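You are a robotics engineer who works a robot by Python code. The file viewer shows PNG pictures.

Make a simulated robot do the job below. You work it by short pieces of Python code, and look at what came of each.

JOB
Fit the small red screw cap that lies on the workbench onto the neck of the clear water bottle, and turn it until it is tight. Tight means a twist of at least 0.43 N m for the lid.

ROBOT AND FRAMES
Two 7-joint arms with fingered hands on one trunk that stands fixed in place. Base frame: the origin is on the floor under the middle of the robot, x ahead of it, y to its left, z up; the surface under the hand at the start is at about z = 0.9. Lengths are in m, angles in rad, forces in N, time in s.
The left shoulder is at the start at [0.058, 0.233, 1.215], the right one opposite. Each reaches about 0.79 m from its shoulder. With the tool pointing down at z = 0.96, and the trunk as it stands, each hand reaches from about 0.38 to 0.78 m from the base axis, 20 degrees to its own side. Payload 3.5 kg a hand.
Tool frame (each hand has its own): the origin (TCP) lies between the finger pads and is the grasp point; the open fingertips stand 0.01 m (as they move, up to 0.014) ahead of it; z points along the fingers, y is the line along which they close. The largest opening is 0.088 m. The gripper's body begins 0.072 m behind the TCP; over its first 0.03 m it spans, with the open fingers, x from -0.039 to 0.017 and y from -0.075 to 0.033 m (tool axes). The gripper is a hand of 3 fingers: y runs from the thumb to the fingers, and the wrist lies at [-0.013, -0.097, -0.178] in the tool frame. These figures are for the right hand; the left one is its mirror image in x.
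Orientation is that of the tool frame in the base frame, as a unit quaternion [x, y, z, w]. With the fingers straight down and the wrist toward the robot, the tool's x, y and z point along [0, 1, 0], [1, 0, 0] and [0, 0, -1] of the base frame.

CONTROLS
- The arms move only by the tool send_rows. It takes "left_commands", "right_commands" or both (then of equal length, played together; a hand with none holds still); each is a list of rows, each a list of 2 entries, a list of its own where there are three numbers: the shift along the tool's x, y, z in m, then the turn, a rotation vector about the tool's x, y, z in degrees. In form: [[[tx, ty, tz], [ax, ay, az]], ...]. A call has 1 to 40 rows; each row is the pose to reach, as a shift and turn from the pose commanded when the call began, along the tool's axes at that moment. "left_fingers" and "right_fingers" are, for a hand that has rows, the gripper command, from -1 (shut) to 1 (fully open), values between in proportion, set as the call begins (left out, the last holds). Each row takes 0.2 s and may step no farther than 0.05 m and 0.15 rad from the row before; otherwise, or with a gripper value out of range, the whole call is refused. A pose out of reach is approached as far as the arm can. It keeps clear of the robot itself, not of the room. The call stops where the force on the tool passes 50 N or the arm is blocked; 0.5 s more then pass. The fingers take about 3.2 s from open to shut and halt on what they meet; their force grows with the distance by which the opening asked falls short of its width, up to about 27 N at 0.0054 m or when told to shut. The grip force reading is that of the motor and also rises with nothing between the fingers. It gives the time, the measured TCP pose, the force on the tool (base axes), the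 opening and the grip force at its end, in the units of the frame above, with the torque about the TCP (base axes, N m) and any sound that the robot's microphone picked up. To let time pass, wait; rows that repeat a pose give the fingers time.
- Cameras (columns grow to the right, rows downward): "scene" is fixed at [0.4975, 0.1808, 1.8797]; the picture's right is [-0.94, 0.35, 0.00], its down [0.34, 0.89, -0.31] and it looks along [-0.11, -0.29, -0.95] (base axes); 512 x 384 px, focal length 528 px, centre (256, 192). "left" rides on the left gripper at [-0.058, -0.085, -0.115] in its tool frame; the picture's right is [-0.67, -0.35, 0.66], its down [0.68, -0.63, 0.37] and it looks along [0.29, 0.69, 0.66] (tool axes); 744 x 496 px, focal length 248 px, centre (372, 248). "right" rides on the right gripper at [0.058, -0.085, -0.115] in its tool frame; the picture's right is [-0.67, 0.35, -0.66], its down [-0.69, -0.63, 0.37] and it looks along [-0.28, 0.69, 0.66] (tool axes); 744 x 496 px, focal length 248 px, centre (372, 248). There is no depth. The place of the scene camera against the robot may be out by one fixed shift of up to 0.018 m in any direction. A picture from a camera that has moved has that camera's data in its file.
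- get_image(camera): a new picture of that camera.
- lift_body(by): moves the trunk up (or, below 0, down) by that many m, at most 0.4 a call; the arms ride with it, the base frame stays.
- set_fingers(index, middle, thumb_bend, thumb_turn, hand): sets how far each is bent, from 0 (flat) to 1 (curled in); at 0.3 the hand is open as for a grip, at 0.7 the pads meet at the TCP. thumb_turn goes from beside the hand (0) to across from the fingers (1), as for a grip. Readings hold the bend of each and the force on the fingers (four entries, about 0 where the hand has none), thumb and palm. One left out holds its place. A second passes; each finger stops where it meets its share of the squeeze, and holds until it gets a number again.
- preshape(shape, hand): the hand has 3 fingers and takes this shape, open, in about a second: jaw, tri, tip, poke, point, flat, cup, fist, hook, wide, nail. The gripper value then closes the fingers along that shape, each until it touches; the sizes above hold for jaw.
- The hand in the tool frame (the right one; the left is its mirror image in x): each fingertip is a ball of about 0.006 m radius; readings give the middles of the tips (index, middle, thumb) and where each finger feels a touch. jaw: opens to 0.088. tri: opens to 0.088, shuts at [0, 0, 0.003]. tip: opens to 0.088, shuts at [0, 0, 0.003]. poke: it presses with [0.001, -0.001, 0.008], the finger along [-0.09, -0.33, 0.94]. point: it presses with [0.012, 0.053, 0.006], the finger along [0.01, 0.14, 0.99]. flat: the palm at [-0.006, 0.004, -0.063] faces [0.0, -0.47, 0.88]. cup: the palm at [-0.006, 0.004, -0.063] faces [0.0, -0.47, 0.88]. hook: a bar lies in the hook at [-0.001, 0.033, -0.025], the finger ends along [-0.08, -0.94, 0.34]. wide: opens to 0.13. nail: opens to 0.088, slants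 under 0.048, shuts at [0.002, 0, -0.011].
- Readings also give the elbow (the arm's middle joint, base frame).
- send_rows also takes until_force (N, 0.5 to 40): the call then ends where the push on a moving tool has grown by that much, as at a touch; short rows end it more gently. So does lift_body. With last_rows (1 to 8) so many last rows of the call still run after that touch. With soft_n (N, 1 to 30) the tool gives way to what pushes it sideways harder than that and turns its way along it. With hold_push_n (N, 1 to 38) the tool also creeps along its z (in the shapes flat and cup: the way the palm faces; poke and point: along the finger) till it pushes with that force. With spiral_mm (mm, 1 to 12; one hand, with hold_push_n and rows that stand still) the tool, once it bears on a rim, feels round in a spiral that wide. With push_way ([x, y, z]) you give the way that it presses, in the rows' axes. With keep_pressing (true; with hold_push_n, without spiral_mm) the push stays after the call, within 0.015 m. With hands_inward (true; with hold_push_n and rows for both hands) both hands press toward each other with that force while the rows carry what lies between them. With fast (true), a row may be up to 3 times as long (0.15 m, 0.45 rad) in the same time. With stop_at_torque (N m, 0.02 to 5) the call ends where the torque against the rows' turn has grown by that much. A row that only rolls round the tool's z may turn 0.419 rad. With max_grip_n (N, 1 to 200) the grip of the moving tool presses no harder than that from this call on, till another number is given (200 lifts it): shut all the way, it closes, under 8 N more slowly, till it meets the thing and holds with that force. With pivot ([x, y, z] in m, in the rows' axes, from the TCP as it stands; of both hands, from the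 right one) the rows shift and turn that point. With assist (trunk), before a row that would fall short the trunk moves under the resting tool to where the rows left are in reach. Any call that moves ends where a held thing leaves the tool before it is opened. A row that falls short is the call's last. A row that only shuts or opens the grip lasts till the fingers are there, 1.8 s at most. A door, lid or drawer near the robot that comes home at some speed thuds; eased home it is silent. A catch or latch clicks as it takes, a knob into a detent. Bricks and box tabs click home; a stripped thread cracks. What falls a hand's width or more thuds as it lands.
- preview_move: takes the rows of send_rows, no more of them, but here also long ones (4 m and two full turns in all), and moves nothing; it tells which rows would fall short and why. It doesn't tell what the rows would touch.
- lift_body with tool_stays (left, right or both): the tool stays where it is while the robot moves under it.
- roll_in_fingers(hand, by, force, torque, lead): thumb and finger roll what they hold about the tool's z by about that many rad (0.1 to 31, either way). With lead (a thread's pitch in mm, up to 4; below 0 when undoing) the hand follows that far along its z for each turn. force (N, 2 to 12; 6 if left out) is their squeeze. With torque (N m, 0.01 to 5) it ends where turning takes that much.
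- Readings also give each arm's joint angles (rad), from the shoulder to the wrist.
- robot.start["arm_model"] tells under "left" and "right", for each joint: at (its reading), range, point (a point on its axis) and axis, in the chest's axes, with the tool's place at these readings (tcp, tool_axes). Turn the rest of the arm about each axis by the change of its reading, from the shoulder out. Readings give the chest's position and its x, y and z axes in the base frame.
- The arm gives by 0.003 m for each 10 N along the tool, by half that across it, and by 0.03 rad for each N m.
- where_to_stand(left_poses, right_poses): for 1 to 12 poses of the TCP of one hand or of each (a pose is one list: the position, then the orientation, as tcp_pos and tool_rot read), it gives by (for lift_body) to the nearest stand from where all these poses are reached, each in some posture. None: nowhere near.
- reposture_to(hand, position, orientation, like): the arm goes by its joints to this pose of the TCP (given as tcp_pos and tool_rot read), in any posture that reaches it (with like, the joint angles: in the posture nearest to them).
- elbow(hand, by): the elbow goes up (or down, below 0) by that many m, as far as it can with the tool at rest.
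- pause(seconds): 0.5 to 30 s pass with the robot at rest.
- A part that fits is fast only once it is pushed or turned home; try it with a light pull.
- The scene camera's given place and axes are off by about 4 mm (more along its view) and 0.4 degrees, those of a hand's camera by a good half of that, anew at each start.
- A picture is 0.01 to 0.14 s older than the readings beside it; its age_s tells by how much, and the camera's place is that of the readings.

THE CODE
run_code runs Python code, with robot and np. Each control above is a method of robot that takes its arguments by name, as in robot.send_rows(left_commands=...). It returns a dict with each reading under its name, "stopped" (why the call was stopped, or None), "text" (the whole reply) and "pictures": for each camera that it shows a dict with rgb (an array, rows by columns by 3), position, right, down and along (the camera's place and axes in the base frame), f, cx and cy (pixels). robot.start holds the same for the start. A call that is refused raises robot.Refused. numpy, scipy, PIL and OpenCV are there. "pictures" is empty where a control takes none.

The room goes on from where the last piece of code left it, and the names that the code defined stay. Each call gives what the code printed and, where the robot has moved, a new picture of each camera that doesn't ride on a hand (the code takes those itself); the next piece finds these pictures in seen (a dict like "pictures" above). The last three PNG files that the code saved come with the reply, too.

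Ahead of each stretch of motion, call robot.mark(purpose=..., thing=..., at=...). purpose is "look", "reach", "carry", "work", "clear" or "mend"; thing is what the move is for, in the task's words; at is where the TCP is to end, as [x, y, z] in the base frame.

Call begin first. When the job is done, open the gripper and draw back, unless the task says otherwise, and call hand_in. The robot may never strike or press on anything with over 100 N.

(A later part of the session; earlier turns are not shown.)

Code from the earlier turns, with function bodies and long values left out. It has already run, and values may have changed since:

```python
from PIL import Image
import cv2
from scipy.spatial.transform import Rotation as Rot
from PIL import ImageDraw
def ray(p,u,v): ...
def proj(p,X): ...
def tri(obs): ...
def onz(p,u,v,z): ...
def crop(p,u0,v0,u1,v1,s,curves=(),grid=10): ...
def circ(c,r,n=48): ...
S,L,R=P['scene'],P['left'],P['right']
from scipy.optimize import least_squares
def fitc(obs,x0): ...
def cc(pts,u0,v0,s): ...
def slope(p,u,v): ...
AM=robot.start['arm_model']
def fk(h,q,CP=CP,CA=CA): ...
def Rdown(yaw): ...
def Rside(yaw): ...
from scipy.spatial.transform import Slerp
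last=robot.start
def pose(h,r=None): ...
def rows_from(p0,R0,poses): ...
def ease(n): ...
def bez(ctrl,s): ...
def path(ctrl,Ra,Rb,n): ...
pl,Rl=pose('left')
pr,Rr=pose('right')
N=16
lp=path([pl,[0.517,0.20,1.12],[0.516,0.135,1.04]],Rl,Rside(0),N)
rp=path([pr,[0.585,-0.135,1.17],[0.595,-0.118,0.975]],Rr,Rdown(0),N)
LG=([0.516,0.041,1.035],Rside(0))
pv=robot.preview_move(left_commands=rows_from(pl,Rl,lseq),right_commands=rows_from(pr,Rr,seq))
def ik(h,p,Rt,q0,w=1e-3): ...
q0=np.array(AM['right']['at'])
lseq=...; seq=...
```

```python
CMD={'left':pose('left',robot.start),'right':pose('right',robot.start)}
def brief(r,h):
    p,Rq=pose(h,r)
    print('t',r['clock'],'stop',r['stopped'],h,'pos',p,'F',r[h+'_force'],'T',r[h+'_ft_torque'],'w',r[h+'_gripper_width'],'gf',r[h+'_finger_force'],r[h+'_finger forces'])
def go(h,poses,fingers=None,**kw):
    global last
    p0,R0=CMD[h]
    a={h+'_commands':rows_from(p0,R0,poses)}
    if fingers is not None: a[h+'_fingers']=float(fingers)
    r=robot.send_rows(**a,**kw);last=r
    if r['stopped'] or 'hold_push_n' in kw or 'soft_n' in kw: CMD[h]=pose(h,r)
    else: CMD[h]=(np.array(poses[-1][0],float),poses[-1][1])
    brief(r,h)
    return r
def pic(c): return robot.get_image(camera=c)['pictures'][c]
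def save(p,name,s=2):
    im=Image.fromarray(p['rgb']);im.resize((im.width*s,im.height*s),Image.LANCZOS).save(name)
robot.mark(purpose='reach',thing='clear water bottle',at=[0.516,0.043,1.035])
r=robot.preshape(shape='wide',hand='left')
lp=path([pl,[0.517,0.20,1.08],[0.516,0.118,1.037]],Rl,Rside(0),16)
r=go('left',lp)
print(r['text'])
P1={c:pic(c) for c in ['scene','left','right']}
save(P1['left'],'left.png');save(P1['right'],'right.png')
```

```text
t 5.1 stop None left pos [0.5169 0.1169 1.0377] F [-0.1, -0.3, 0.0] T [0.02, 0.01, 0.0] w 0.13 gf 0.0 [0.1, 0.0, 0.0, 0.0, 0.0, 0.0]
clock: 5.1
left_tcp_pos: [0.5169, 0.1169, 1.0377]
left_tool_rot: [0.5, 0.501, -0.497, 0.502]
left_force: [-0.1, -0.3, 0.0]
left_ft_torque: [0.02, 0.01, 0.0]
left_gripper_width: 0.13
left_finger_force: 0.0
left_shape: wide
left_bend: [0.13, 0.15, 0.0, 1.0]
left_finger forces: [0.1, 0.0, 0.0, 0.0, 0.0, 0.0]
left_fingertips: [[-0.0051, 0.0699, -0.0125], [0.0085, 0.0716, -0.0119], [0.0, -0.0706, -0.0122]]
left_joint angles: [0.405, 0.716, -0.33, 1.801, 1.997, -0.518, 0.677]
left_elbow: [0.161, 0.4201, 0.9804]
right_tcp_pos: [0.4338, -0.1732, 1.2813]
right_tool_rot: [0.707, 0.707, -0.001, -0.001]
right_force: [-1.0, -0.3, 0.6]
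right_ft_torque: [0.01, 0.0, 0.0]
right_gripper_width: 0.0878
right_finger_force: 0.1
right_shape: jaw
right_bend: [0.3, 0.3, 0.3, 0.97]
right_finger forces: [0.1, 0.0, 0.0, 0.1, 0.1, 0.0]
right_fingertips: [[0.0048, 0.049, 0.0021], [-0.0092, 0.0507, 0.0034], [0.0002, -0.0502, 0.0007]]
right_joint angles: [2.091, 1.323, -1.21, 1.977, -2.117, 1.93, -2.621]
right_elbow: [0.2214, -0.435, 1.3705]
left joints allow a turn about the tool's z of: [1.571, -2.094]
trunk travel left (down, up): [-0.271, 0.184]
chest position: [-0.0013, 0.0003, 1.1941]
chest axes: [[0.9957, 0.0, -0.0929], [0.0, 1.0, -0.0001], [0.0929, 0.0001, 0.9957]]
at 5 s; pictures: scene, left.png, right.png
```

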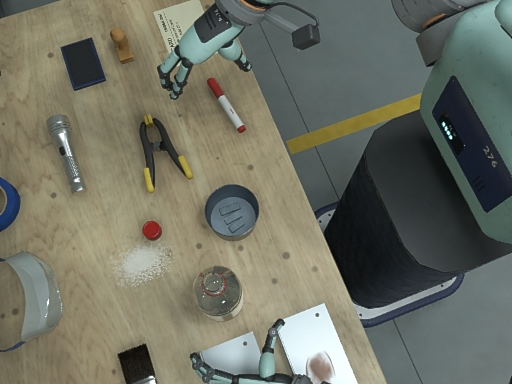

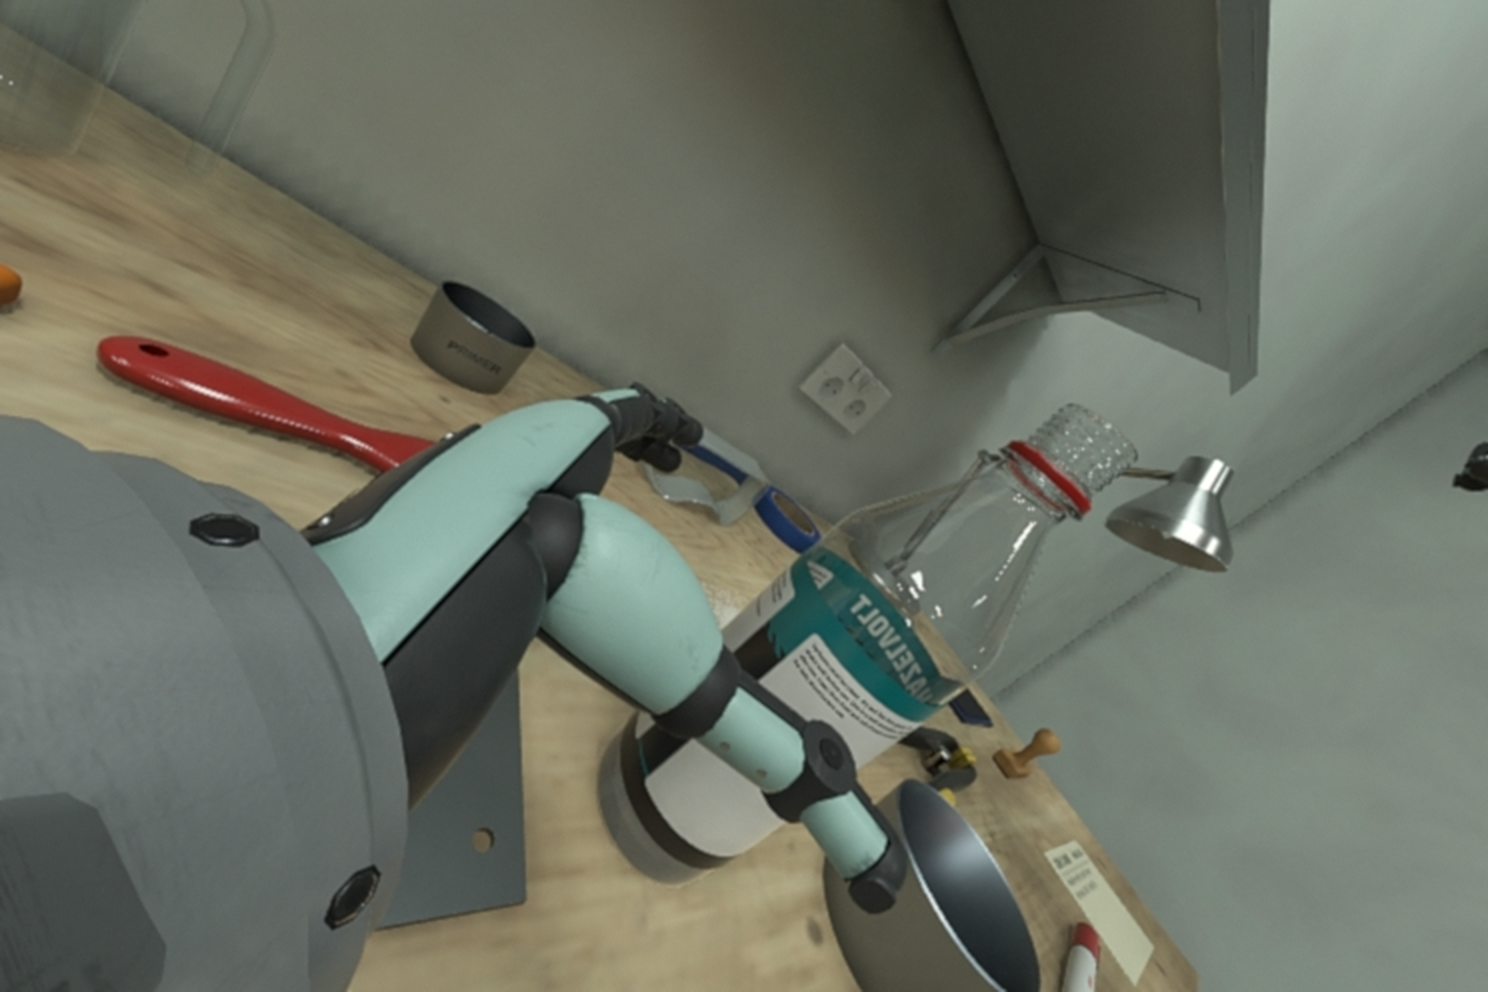

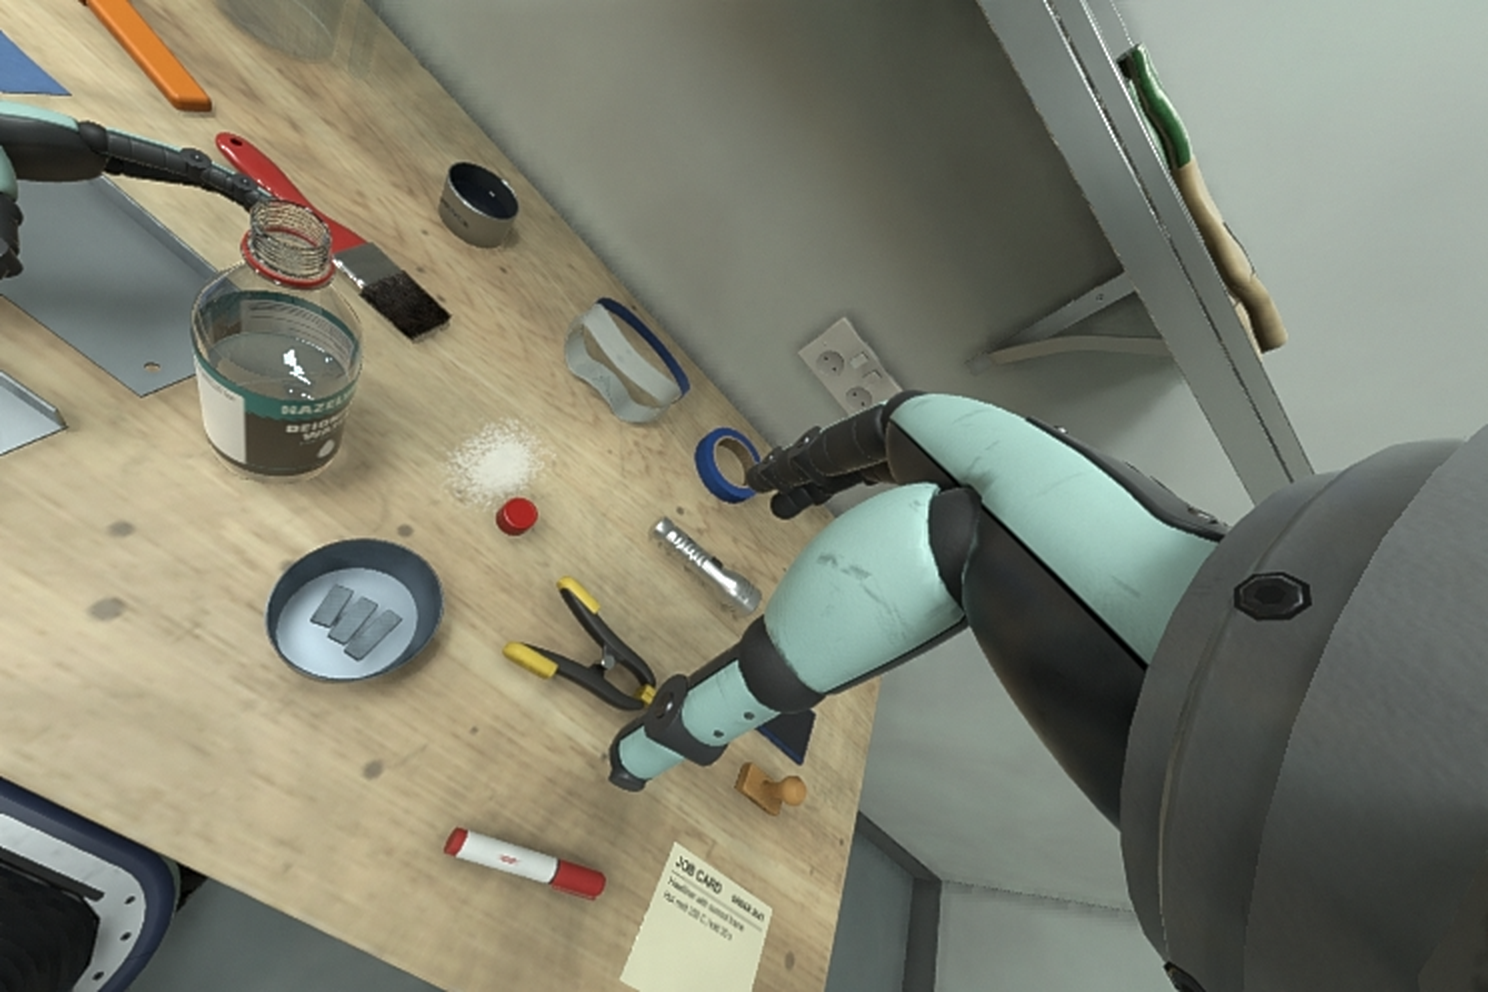

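```python
def rect(p,O,e1,e2,r1,r2,res,step=0.01,curves=()):
    a=np.arange(r1[0],r1[1],res);b=np.arange(r2[1],r2[0],-res)
    A,B=np.meshgrid(a,b)
    X=np.array(O)+A[...,None]*np.array(e1)+B[...,None]*np.array(e2)
    uv=(proj(p,X)-0.5).astype(np.float32)
    im=Image.fromarray(cv2.remap(p['rgb'],uv[...,0],uv[...,1],cv2.INTER_CUBIC)).convert('RGBA')
    ov=Image.new('RGBA',im.size,(0,0,0,0));d=ImageDraw.Draw(ov)
    for x in np.arange(np.ceil(r1[0]/step)*step,r1[1],step):
        u=(x-r1[0])/res;d.line([(u,0),(u,im.height)],fill=(255,255,0,140 if abs(x)<1e-6 else 50));d.text((u+2,2),'%.0f'%(x*1000),fill='yellow')
    for y in np.arange(np.ceil(r2[0]/step)*step,r2[1],step):
        v=(r2[1]-y)/res;d.line([(0,v),(im.width,v)],fill=(255,255,0,140 if abs(y)<1e-6 else 50));d.text((2,v+1),'%.0f'%(y*1000),fill='yellow')
    n=np.cross(e1,e2)
    for Xs,col in curves:
        for Xp in np.reshape(Xs,(-1,3)):
            dd=Xp-p['position'];Y=p['position']+dd*((np.array(O)-p['position'])@n)/(dd@n)-np.array(O)
            u=(Y@np.array(e1)-r1[0])/res;v=(r2[1]-Y@np.array(e2))/res
            d.ellipse([u-1.5,v-1.5,u+1.5,v+1.5],fill=col)
    return Image.alpha_composite(im,ov).convert('RGB')
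def side(p,xy,r1,r2,res,**k):
    d=np.r_[np.array(xy[:2])-p['position'][:2],0];D=np.linalg.norm(d);d/=D
    e1=np.cross(d,[0,0,1]);print('cam',p['position'],'dist',round(D,4),'e1',np.round(e1,3))
    return rect(p,[xy[0],xy[1],0],e1,[0,0,1],r1,r2,res,**k)
B=[0.516,0.049]
ims=[side(P1['left'],B,(-0.06,0.06),(0.85,1.18),0.0003),side(P1['right'],B,(-0.06,0.06),(0.85,1.18),0.0003)]
def hcat(ims):
    o=Image.new('RGB',(sum(i.width for i in ims),max(i.height for i in ims)));x=0
    for i in ims:o.paste(i,(x,0));x+=i.width
    return o
hcat(ims).save('a.png')
print('hole',tri([(L,553.8,345.8),(P1['left'],242,420)]),tri([(R,76,184.3),(P1['left'],242,420)]))
```

```text
cam [0.429  0.2325 1.0954] dist 0.2031 e1 [-0.904 -0.428  0.   ]
cam [ 0.349  -0.115   1.3976] dist 0.2341 e1 [ 0.701 -0.713  0.   ]
hole (array([0.5062184 , 0.13358106, 0.90366674]), [array([-0.4, -0.2]), array([0.2, 0.7])]) (array([0.50673029, 0.13499077, 0.90627688]), [array([-0.7,  0.4]), array([ 0.2, -1.8])])
at 5 s; pictures: a.png
```

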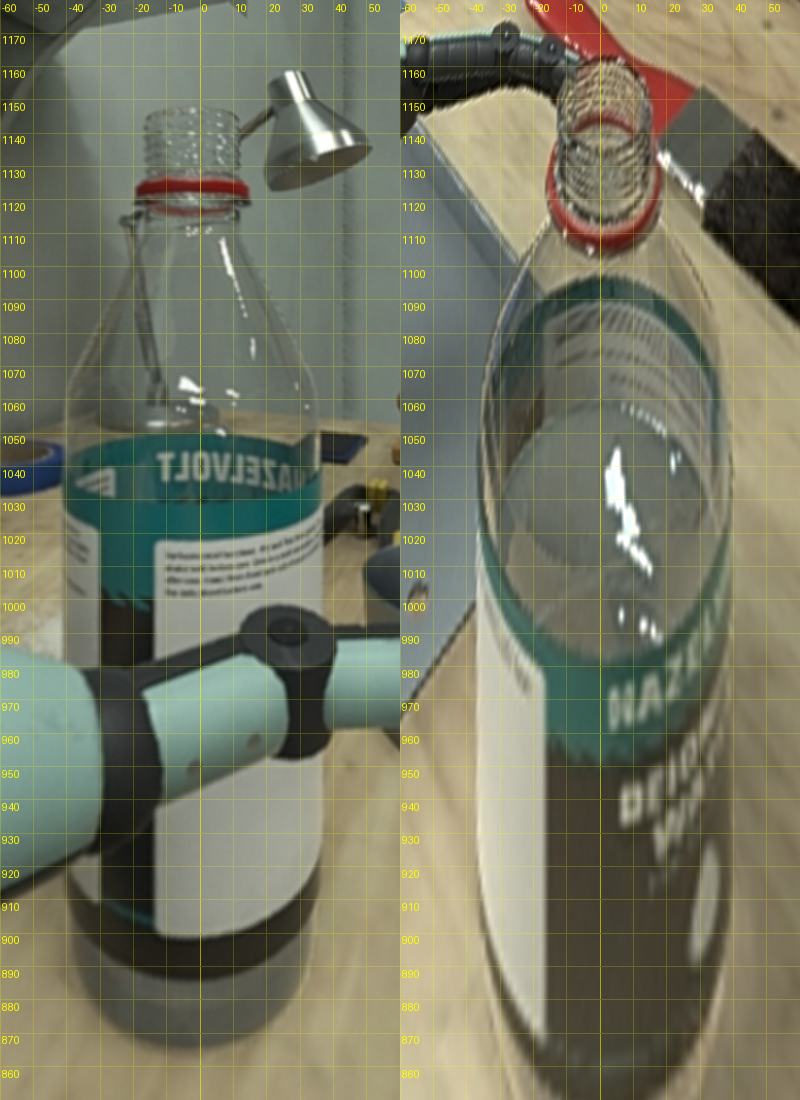

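```python
robot.mark(purpose='reach',thing='clear water bottle',at=[0.5175,0.045,1.028])
p,Rq=CMD['left']
r=go('left',path([p,[0.5175,0.045,1.028]],Rq,Rside(0),5),fingers=0.55)
r=go('left',[CMD['left']],fingers=-1,max_grip_n=18)
print(r['text'])
P2={c:pic(c) for c in ['scene','left','right']}
save(P2['left'],'left.png');save(P2['right'],'right.png')
B=[0.518,0.0495]
hcat([side(P2['left'],B,(-0.06,0.06),(0.85,1.18),0.0003),side(P2['right'],B,(-0.06,0.06),(0.85,1.18),0.0003)]).save('a.png')
```

```text
t 6.6 stop None left pos [0.517  0.0438 1.0287] F [-0.2, -0.1, 0.0] T [0.01, -0.01, 0.03] w 0.103 gf 0.0 [0.1, 0.0, 0.0, 0.1, 0.1, 0.0]
t 8.5 stop None left pos [0.5185 0.0456 1.0303] F [1.4, 1.4, 1.7] T [-0.01, -0.06, 0.0] w 0.077 gf 18.1 [17.6, 3.8, 0.1, 0.0, 19.2, 0.0]
clock: 8.5
left_tcp_pos: [0.5185, 0.0456, 1.0303]
left_tool_rot: [0.5, 0.5, -0.497, 0.503]
left_force: [1.4, 1.4, 1.7]
left_mean force: [0.23, 0.16, 0.11]
left_ft_torque: [-0.01, -0.06, 0.0]
left_gripper_width: 0.077
left_finger_force: 18.1
left_shape: wide
left_bend: [0.33, 0.4, 0.33, 0.98]
left_finger forces: [17.6, 3.8, 0.1, 0.0, 19.2, 0.0]
left_fingertips: [[-0.0045, 0.0457, 0.003], [0.0085, 0.0389, 0.0043], [-0.0005, -0.0409, 0.0042]]
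left_touch: [[-0.0062, 0.0338, -0.0198], [0.0087, 0.0353, 0.0028], [-0.0006, -0.0312, -0.0183]]
left_joint angles: [0.525, 0.663, -0.546, 1.801, 1.637, -0.304, 0.902]
left_elbow: [0.1973, 0.3977, 0.9815]
right_tcp_pos: [0.4342, -0.1734, 1.2811]
right_tool_rot: [0.707, 0.707, -0.001, -0.001]
right_force: [0.4, 0.2, 0.5]
right_mean force: [-0.09, 0.19, -0.14]
right_ft_torque: [-0.05, -0.02, 0.0]
right_gripper_width: 0.0878
right_finger_force: 0.0
right_shape: jaw
right_bend: [0.3, 0.3, 0.3, 0.97]
right_finger forces: [0.0, 0.1, 0.0, 0.1, 0.1, 0.0]
right_fingertips: [[0.0048, 0.049, 0.0021], [-0.0092, 0.0507, 0.0034], [0.0002, -0.0502, 0.0007]]
right_joint angles: [2.091, 1.323, -1.21, 1.977, -2.117, 1.93, -2.621]
right_elbow: [0.2214, -0.435, 1.3705]
left joints allow a turn about the tool's z of: [0.0, 0.0]
trunk travel left (down, up): [-0.271, 0.184]
chest position: [-0.0008, 0.0002, 1.1942]
chest axes: [[0.9956, 0.0, -0.0932], [0.0, 1.0, 0.0], [0.0932, 0.0, 0.9956]]
cam [0.4319 0.1594 1.0879] dist 0.1396 e1 [-0.787 -0.617  0.   ]
cam [ 0.3494 -0.1151  1.3975] dist 0.2356 e1 [ 0.699 -0.716  0.   ]
at 8 s; pictures: scene, left.png, right.png, a.png
```

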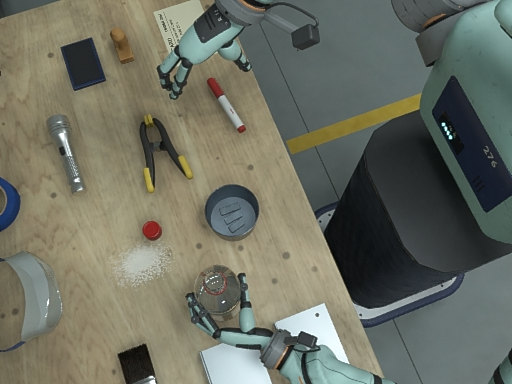

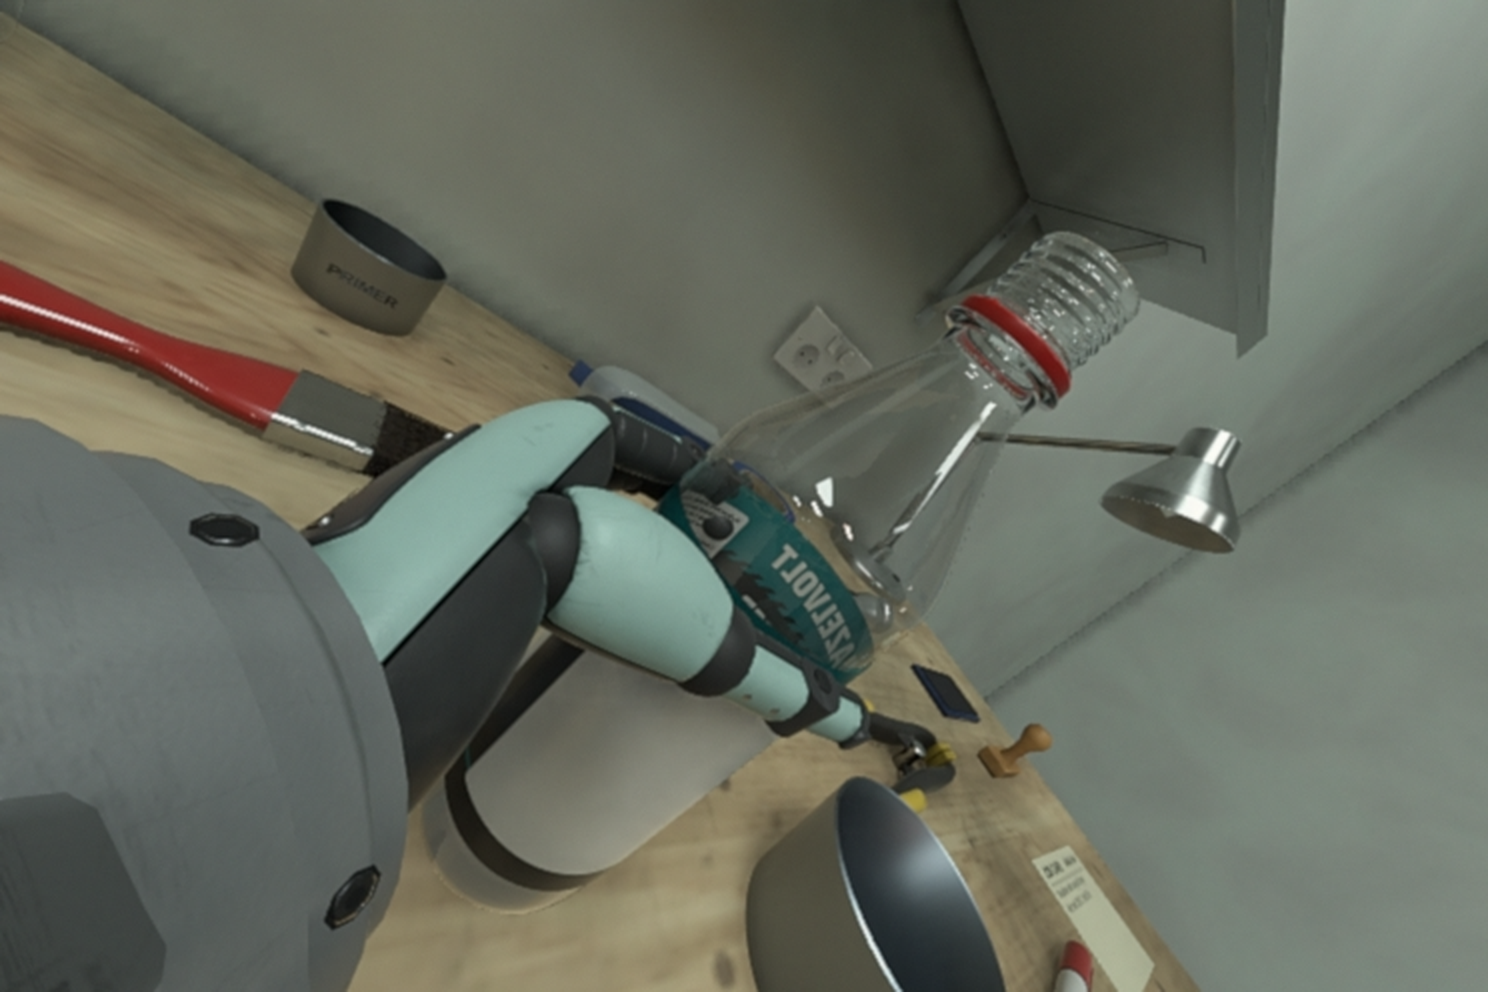

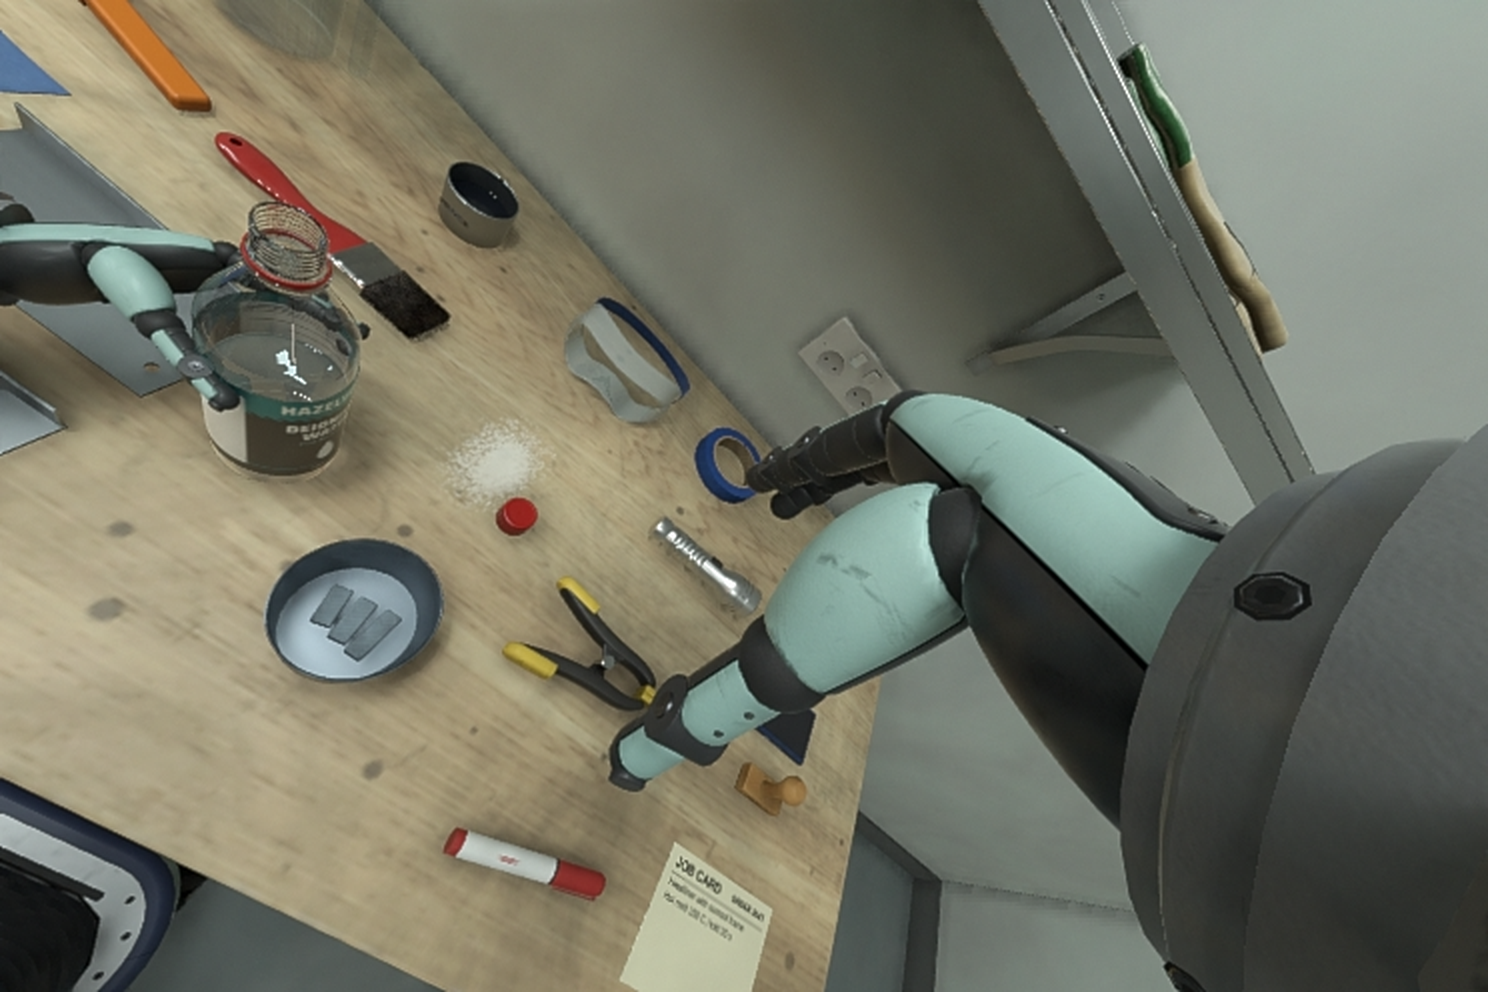

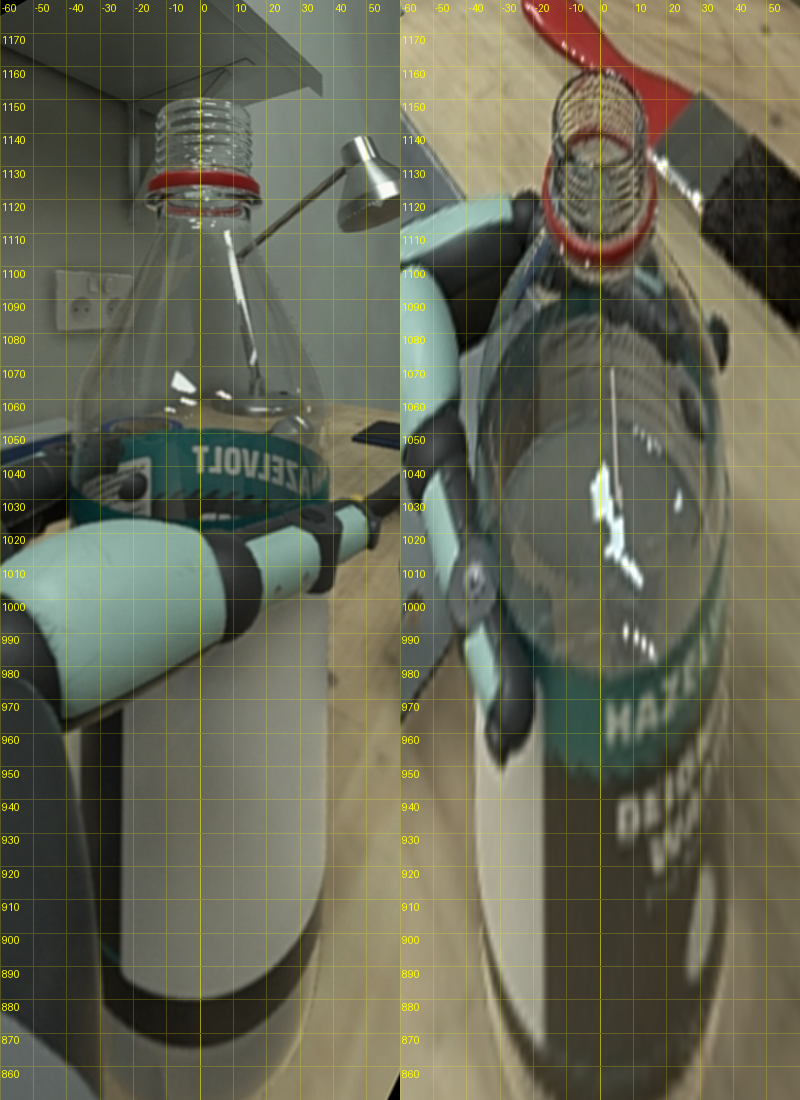

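```python
robot.mark(purpose='reach',thing='small red screw cap',at=[0.597,-0.117,0.92])
p,Rq=CMD['right']
r=go('right',path([p,[0.585,-0.135,1.17],[0.597,-0.117,0.958]],Rq,Rdown(0),14),fingers=0.25)
print(r['text'])
P3={c:pic(c) for c in ['scene','left','right']};r3=r
save(P3['right'],'right.png')
crop(P3['scene'],110,170,280,350,6).save('b.png')
C=[0.597,-0.118]
hcat([side(pp,C,(-0.03,0.03),(0.86,0.98),0.00015) for pp in [P3['right'],R,L]]).save('a.png')
```

```text
t 12.2 stop None right pos [ 0.5945 -0.1179  0.963 ] F [0.1, -0.1, -0.4] T [0.02, 0.03, 0.0] w 0.0547 gf 0.1 [0.0, 0.0, 0.0, 0.1, 0.0, 0.0]
clock: 12.2
left_tcp_pos: [0.5182, 0.0458, 1.0301]
left_tool_rot: [0.5, 0.5, -0.497, 0.502]
left_force: [0.8, -0.5, 2.3]
left_ft_torque: [0.0, -0.01, 0.05]
left_gripper_width: 0.0765
left_finger_force: 18.2
left_shape: wide
left_bend: [0.33, 0.4, 0.34, 0.99]
left_finger forces: [15.3, 4.1, 0.0, 0.1, 17.6, 0.0]
left_fingertips: [[-0.0057, 0.0442, 0.004], [0.0089, 0.0385, 0.004], [-0.0005, -0.0409, 0.0042]]
left_touch: [[-0.0071, 0.0328, -0.0192], [0.009, 0.0339, 0.0026], [0.0001, -0.036, -0.006]]
left_joint angles: [0.524, 0.665, -0.548, 1.803, 1.635, -0.304, 0.906]
left_elbow: [0.1957, 0.3995, 0.9849]
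right_tcp_pos: [0.5945, -0.1179, 0.963]
right_tool_rot: [0.707, 0.707, 0.0, -0.001]
right_force: [0.1, -0.1, -0.4]
right_ft_torque: [0.02, 0.03, 0.0]
right_gripper_width: 0.0547
right_finger_force: 0.1
right_shape: jaw
right_bend: [0.45, 0.45, 0.46, 0.99]
right_finger forces: [0.0, 0.0, 0.0, 0.1, 0.0, 0.0]
right_fingertips: [[0.005, 0.0329, 0.0047], [-0.0092, 0.0332, 0.0033], [-0.0001, -0.034, 0.0019]]
right_joint angles: [1.473, 0.822, -1.414, 1.581, -2.578, 1.307, -2.238]
right_elbow: [0.3339, -0.3609, 1.1987]
right joints allow a turn about the tool's z of: [1.745, -0.524]
trunk travel left (down, up): [-0.271, 0.184]
chest position: [0.001, -0.0001, 1.1962]
chest axes: [[0.9956, 0.0, -0.0933], [0.0, 1.0, -0.0002], [0.0933, 0.0002, 0.9956]]
cam [ 0.5112 -0.0594  1.0771] dist 0.1039 e1 [-0.564 -0.826  0.   ]
cam [ 0.3491 -0.1151  1.3975] dist 0.2479 e1 [-0.012 -1.     0.   ]
cam [0.4316 0.1081 1.4057] dist 0.2801 e1 [-0.807 -0.59   0.   ]
at 12 s; pictures: scene, right.png, b.png, a.png
```

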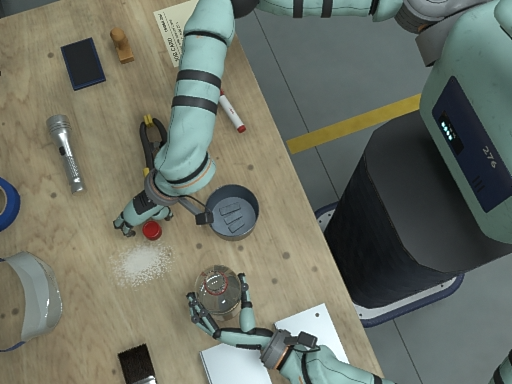

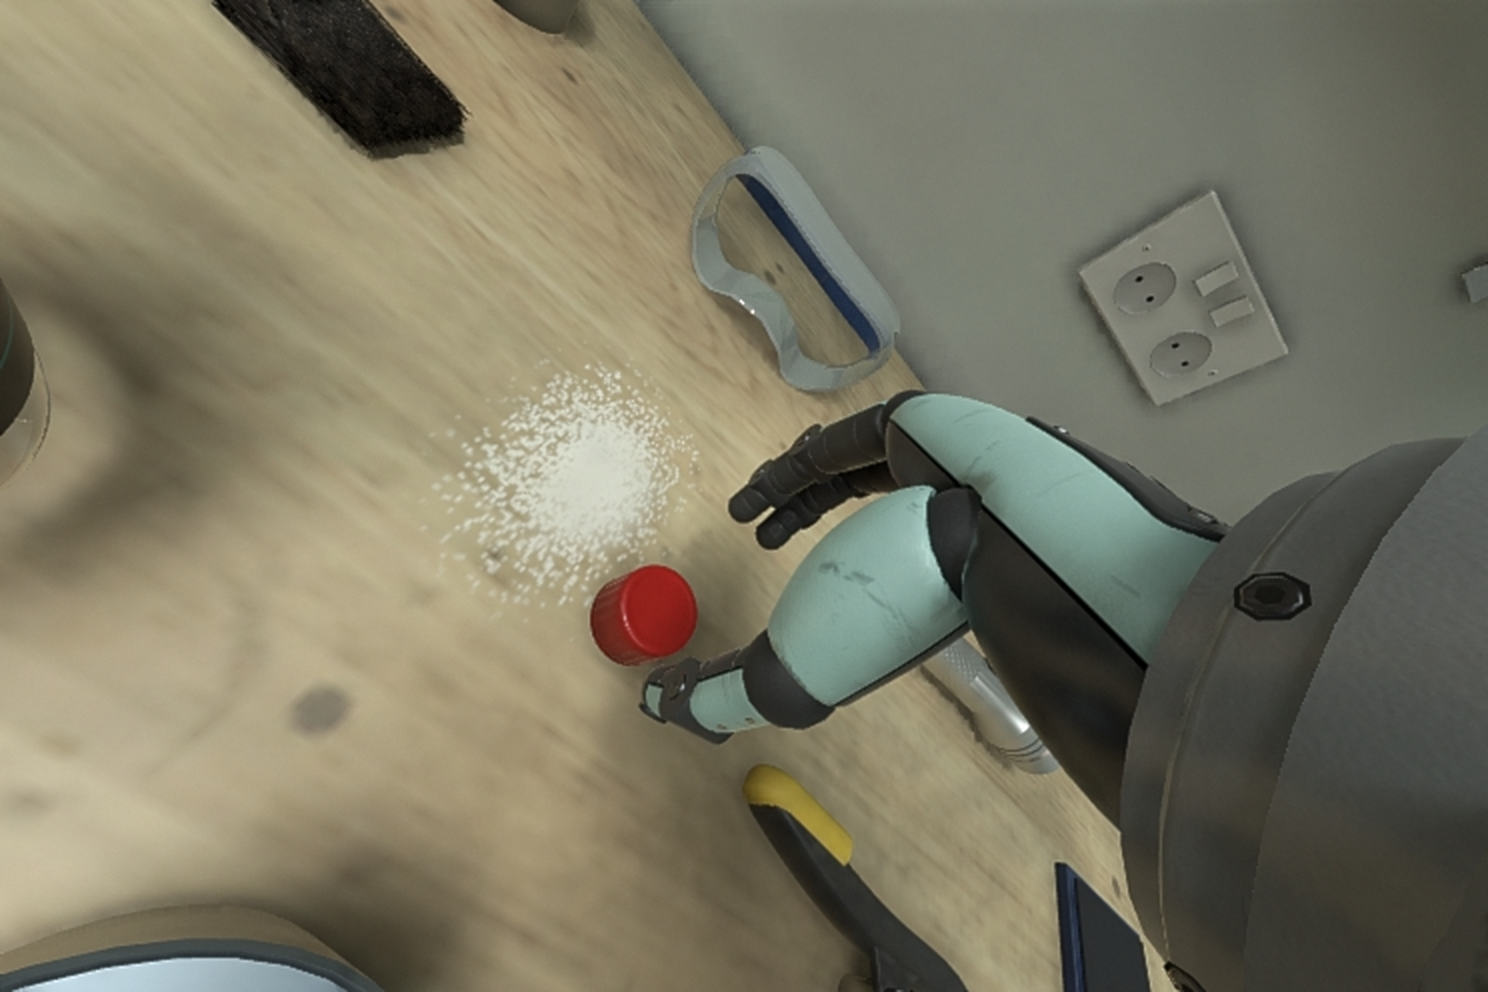

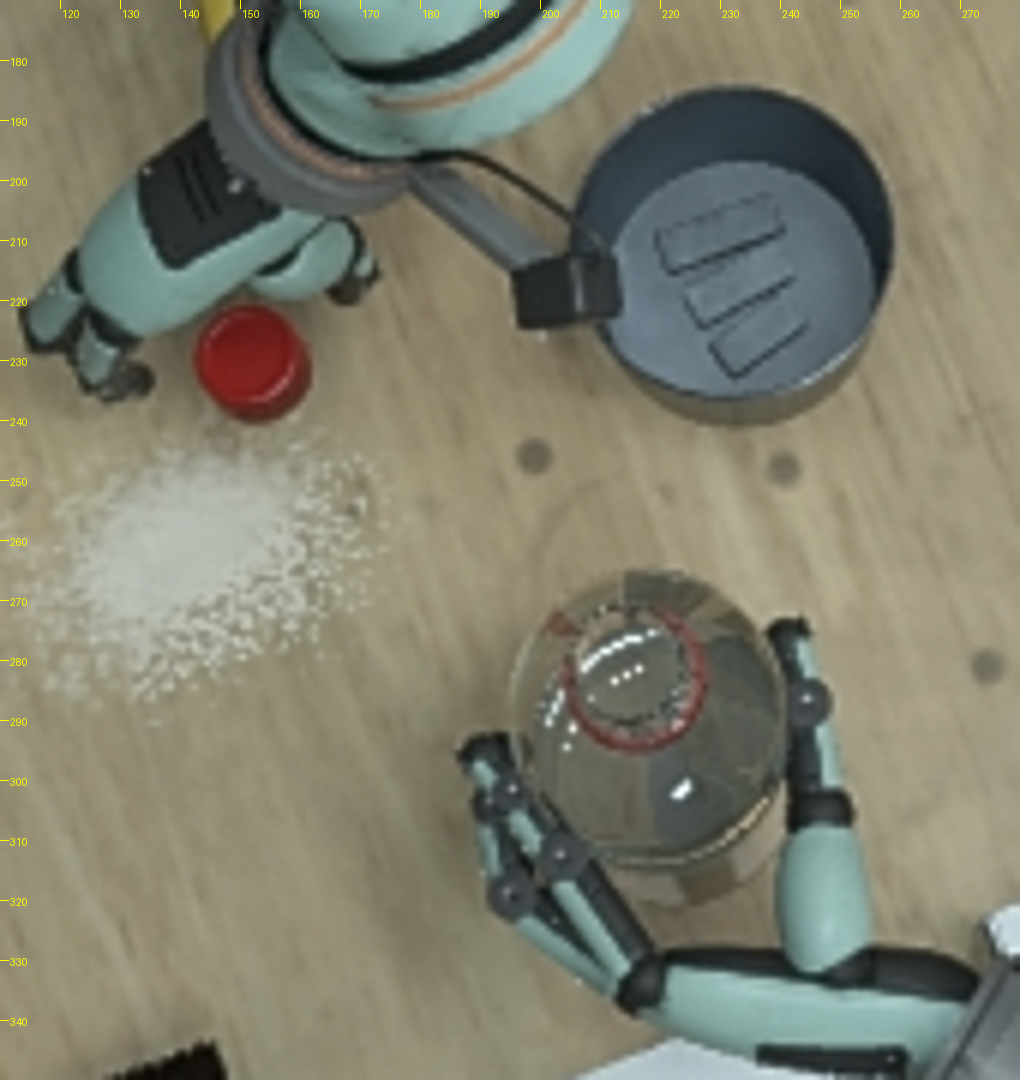

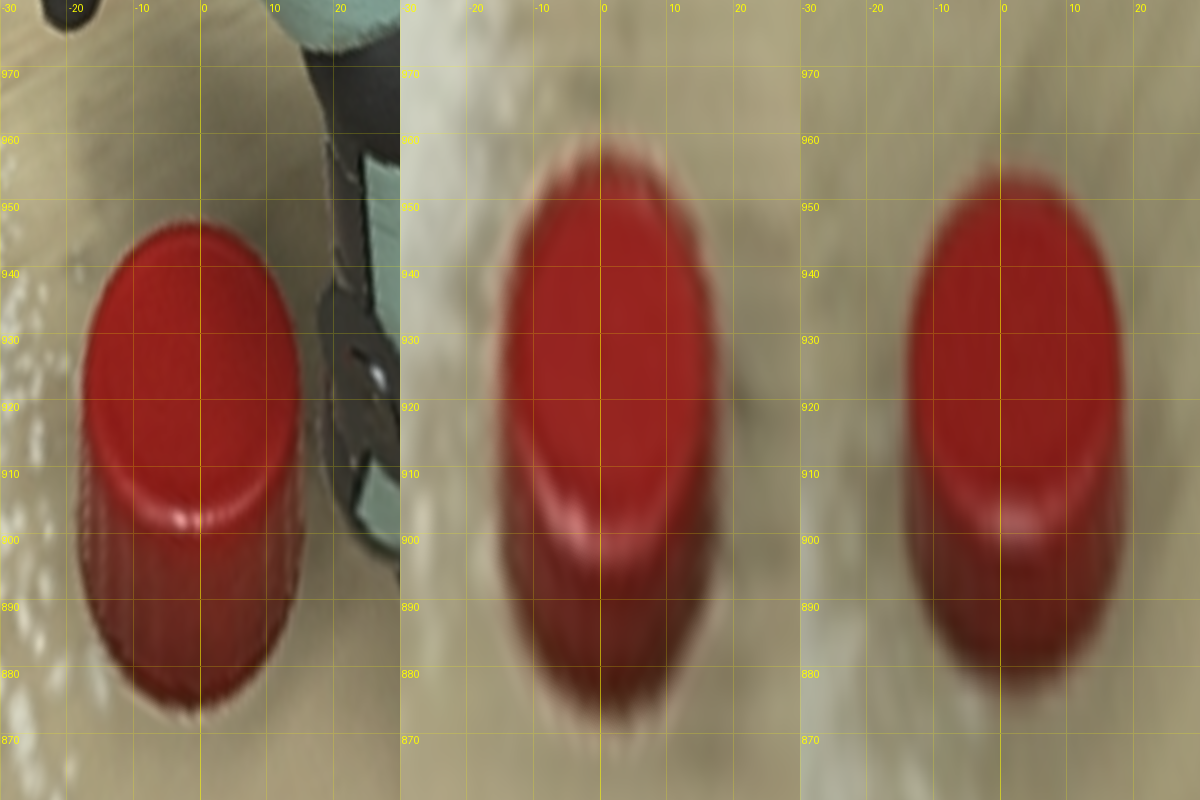

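```python
R3=P3['right']
r=robot.get_image(camera='right');print(r['text'][:300])
pr3,Rr3=pose('right',r3)
tips=pr3+Rr3.apply(r3['right_fingertips'])
def ball(p,c,rad,n=24):
    d=c-p['position'];d/=np.linalg.norm(d);a=np.cross(d,[0,0,1.]);a/=np.linalg.norm(a);b=np.cross(d,a)
    t=np.linspace(0,2*np.pi,n,endpoint=False)[:,None]
    return c+rad*(np.cos(t)*a+np.sin(t)*b)
print('knotA',tri([(R3,161,354.5),(R,202.3,265.6)]),tri([(R3,161,354.5),(L,667,253.3)]))
print('spot',tri([(R3,247,277),(R,229,246.3)]),tri([(R3,247,277),(L,625.5,227.3)]))
def redcontour(p,box,thr=0.5):
    u0,v0,u1,v1=box;s=8
    a=cv2.resize(p['rgb'][v0:v1,u0:u1].astype(np.float32),None,fx=s,fy=s,interpolation=cv2.INTER_CUBIC)
    g=a[...,1];m=((g<70)&(a[...,0]>1.3*g)).astype(np.uint8)
    cs,_=cv2.findContours(m,cv2.RETR_EXTERNAL,cv2.CHAIN_APPROX_NONE)
    c=max(cs,key=cv2.contourArea)[:,0,:]
    return ((c+0.5)/s+[u0,v0])[::max(1,len(c)//60)]
def cylres(p,pts,x,y,z0,z1,rad):
    uv=proj(p,np.r_[circ([x,y,z0],rad,90),circ([x,y,z1-0.0012],rad,90),circ([x,y,z1],rad-0.0012,90)]).astype(np.float32)
    h=cv2.convexHull(uv)
    return np.array([cv2.pointPolygonTest(h,(float(a),float(b)),True) for a,b in pts])
obs=[(R3,redcontour(R3,(285,275,360,340))),(R,redcontour(R,(240,240,280,275))),(L,redcontour(L,(625,172,678,215)))]
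for ob in [obs,obs[:2],[obs[0],obs[2]]]:
    s=least_squares(lambda x:np.concatenate([cylres(p,pts,*(x/1000)) for p,pts in ob]),[597,-118,905,924,16],diff_step=1e-3,loss='soft_l1',f_scale=0.3)
    print(np.round(s.x,1),np.std(s.fun))
for z0 in [900,903,906,909]:
    s=least_squares(lambda x:cylres(*obs[0],x[0]/1000,x[1]/1000,z0/1000,x[2]/1000,x[3]/1000),[597,-118,924,16],diff_step=1e-3,loss='soft_l1',f_scale=0.3)
    print(z0,np.round(s.x,1),np.std(s.fun))
crop(R3,280,220,440,380,6,curves=[(ball(R3,t,0.006),'cyan') for t in tips]).save('a.png')
```

```text
taken
knotA (array([ 0.52756888, -0.06078482,  0.9004447 ]), [array([1.1, 0.1]), array([-0.3, -0.1])]) (array([ 0.52447679, -0.06076814,  0.9117168 ]), [array([-2.7,  4.2]), array([-2. , -0.7])])
spot (array([ 0.59122401, -0.06403827,  0.89038883]), [array([-0.1,  0. ]), array([ 0., -0.])]) (array([ 0.57888383, -0.063169  ,  0.91791519]), [array([-1. ,  0.5]), array([-0.3, -0.3])])
[ 596.3 -117.3  908.   929.1   16.1] 1.0426111203657311
[ 599.9 -118.9  900.4  923.8   16.4] 0.46845134191173515
[ 591.2 -113.2  918.8  938.6   15.2] 0.600524475983349
900 [ 600.3 -119.1  923.    16.7] 0.4262133255494042
903 [ 598.7 -118.   925.7   16.4] 0.4261513483022868
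906 [ 597.2 -117.   928.3   16.1] 0.4261681047382736
909 [ 595.7 -116.   930.9   15.8] 0.4260919590643531
at 12 s; pictures: a.png
```

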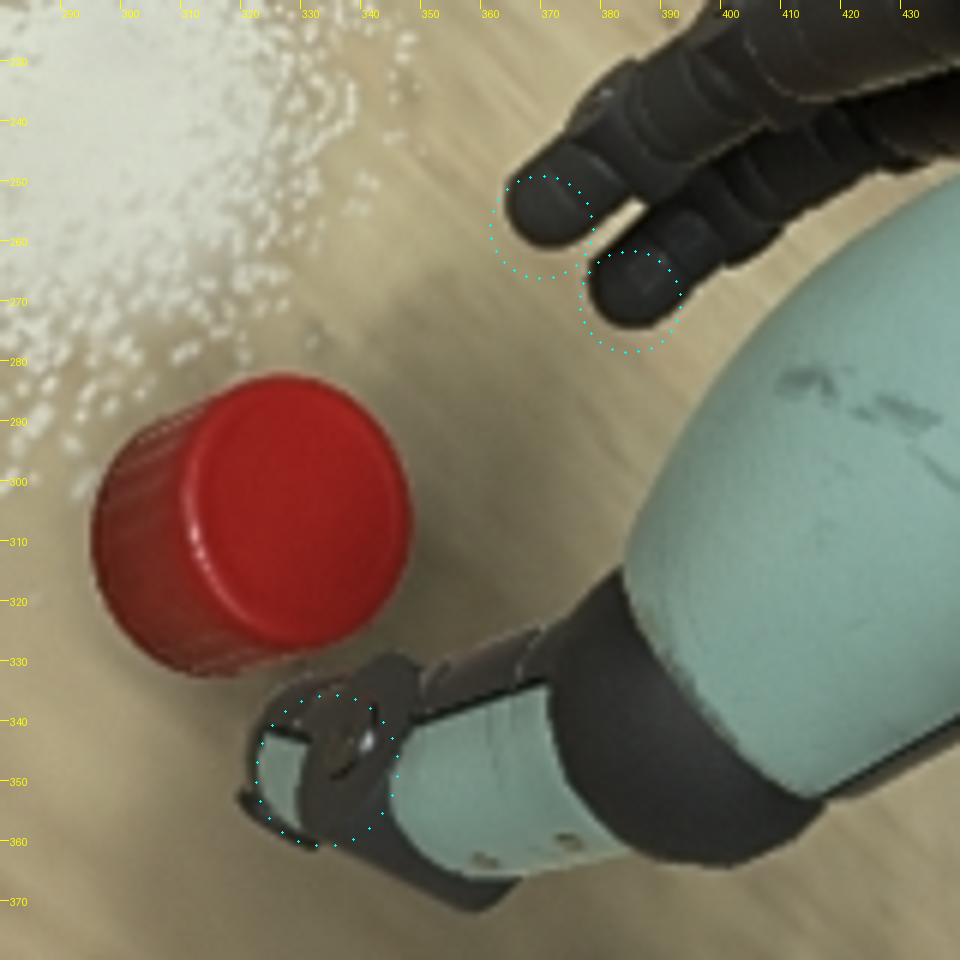

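```python
robot.mark(purpose='reach',thing='small red screw cap',at=[0.597,-0.1175,0.918])
CMD['right']=(pr3,Rdown(0))
r=go('right',path([pr3,[0.597,-0.1175,0.94],[0.597,-0.1175,0.918]],Rdown(0),Rdown(0),6),until_force=4)
print(r['text']);r4=r
P4={c:pic(c) for c in ['scene','right']};R4=P4['right']
pr4,Rr4=pose('right',r4)
tips=pr4+Rr4.apply(r4['right_fingertips'])
crop(R4,280,220,440,380,6,curves=[(ball(R4,t,0.006),'cyan') for t in tips]).save('a.png')
crop(P4['scene'],110,190,200,270,10).save('b.png')
save(R4,'right.png')
```

```text
t 14.4 stop None right pos [ 0.5986 -0.1171  0.9147] F [-0.2, -0.2, -0.4] T [0.0, 0.02, 0.02] w 0.0547 gf 0.1 [0.0, 0.1, 0.1, 0.1, 0.0, 0.0]
clock: 14.4
left_tcp_pos: [0.5183, 0.0459, 1.0302]
left_tool_rot: [0.5, 0.5, -0.497, 0.502]
left_force: [1.4, -0.1, 2.2]
left_ft_torque: [0.03, -0.03, 0.02]
left_gripper_width: 0.0765
left_finger_force: 17.7
left_shape: wide
left_bend: [0.33, 0.4, 0.34, 0.99]
left_finger forces: [15.1, 4.3, 0.0, 0.1, 17.5, 0.0]
left_fingertips: [[-0.0052, 0.0448, 0.0038], [0.0089, 0.0385, 0.004], [-0.0005, -0.0409, 0.0042]]
left_touch: [[-0.0058, 0.0329, -0.0185], [0.0088, 0.0349, 0.0028], [0.0001, -0.0364, -0.0061]]
left_joint angles: [0.524, 0.665, -0.548, 1.803, 1.635, -0.304, 0.906]
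left_elbow: [0.1957, 0.3995, 0.9849]
right_tcp_pos: [0.5986, -0.1171, 0.9147]
right_tool_rot: [0.707, 0.707, -0.001, -0.001]
right_force: [-0.2, -0.2, -0.4]
right_ft_torque: [0.0, 0.02, 0.02]
right_gripper_width: 0.0547
right_finger_force: 0.1
right_shape: jaw
right_bend: [0.45, 0.45, 0.46, 0.99]
right_finger forces: [0.0, 0.1, 0.1, 0.1, 0.0, 0.0]
right_fingertips: [[0.005, 0.0329, 0.0047], [-0.0092, 0.0332, 0.0033], [-0.0001, -0.034, 0.0019]]
right_joint angles: [1.4, 0.764, -1.438, 1.511, -2.634, 1.232, -2.189]
right_elbow: [0.3371, -0.3554, 1.1746]
right joints allow a turn about the tool's z of: [1.571, -0.524]
trunk travel left (down, up): [-0.271, 0.184]
chest position: [0.0011, -0.0001, 1.1962]
chest axes: [[0.9956, 0.0, -0.0935], [0.0, 1.0, -0.0003], [0.0935, 0.0003, 0.9956]]
at 14 s; pictures: scene, a.png, b.png, right.png
```

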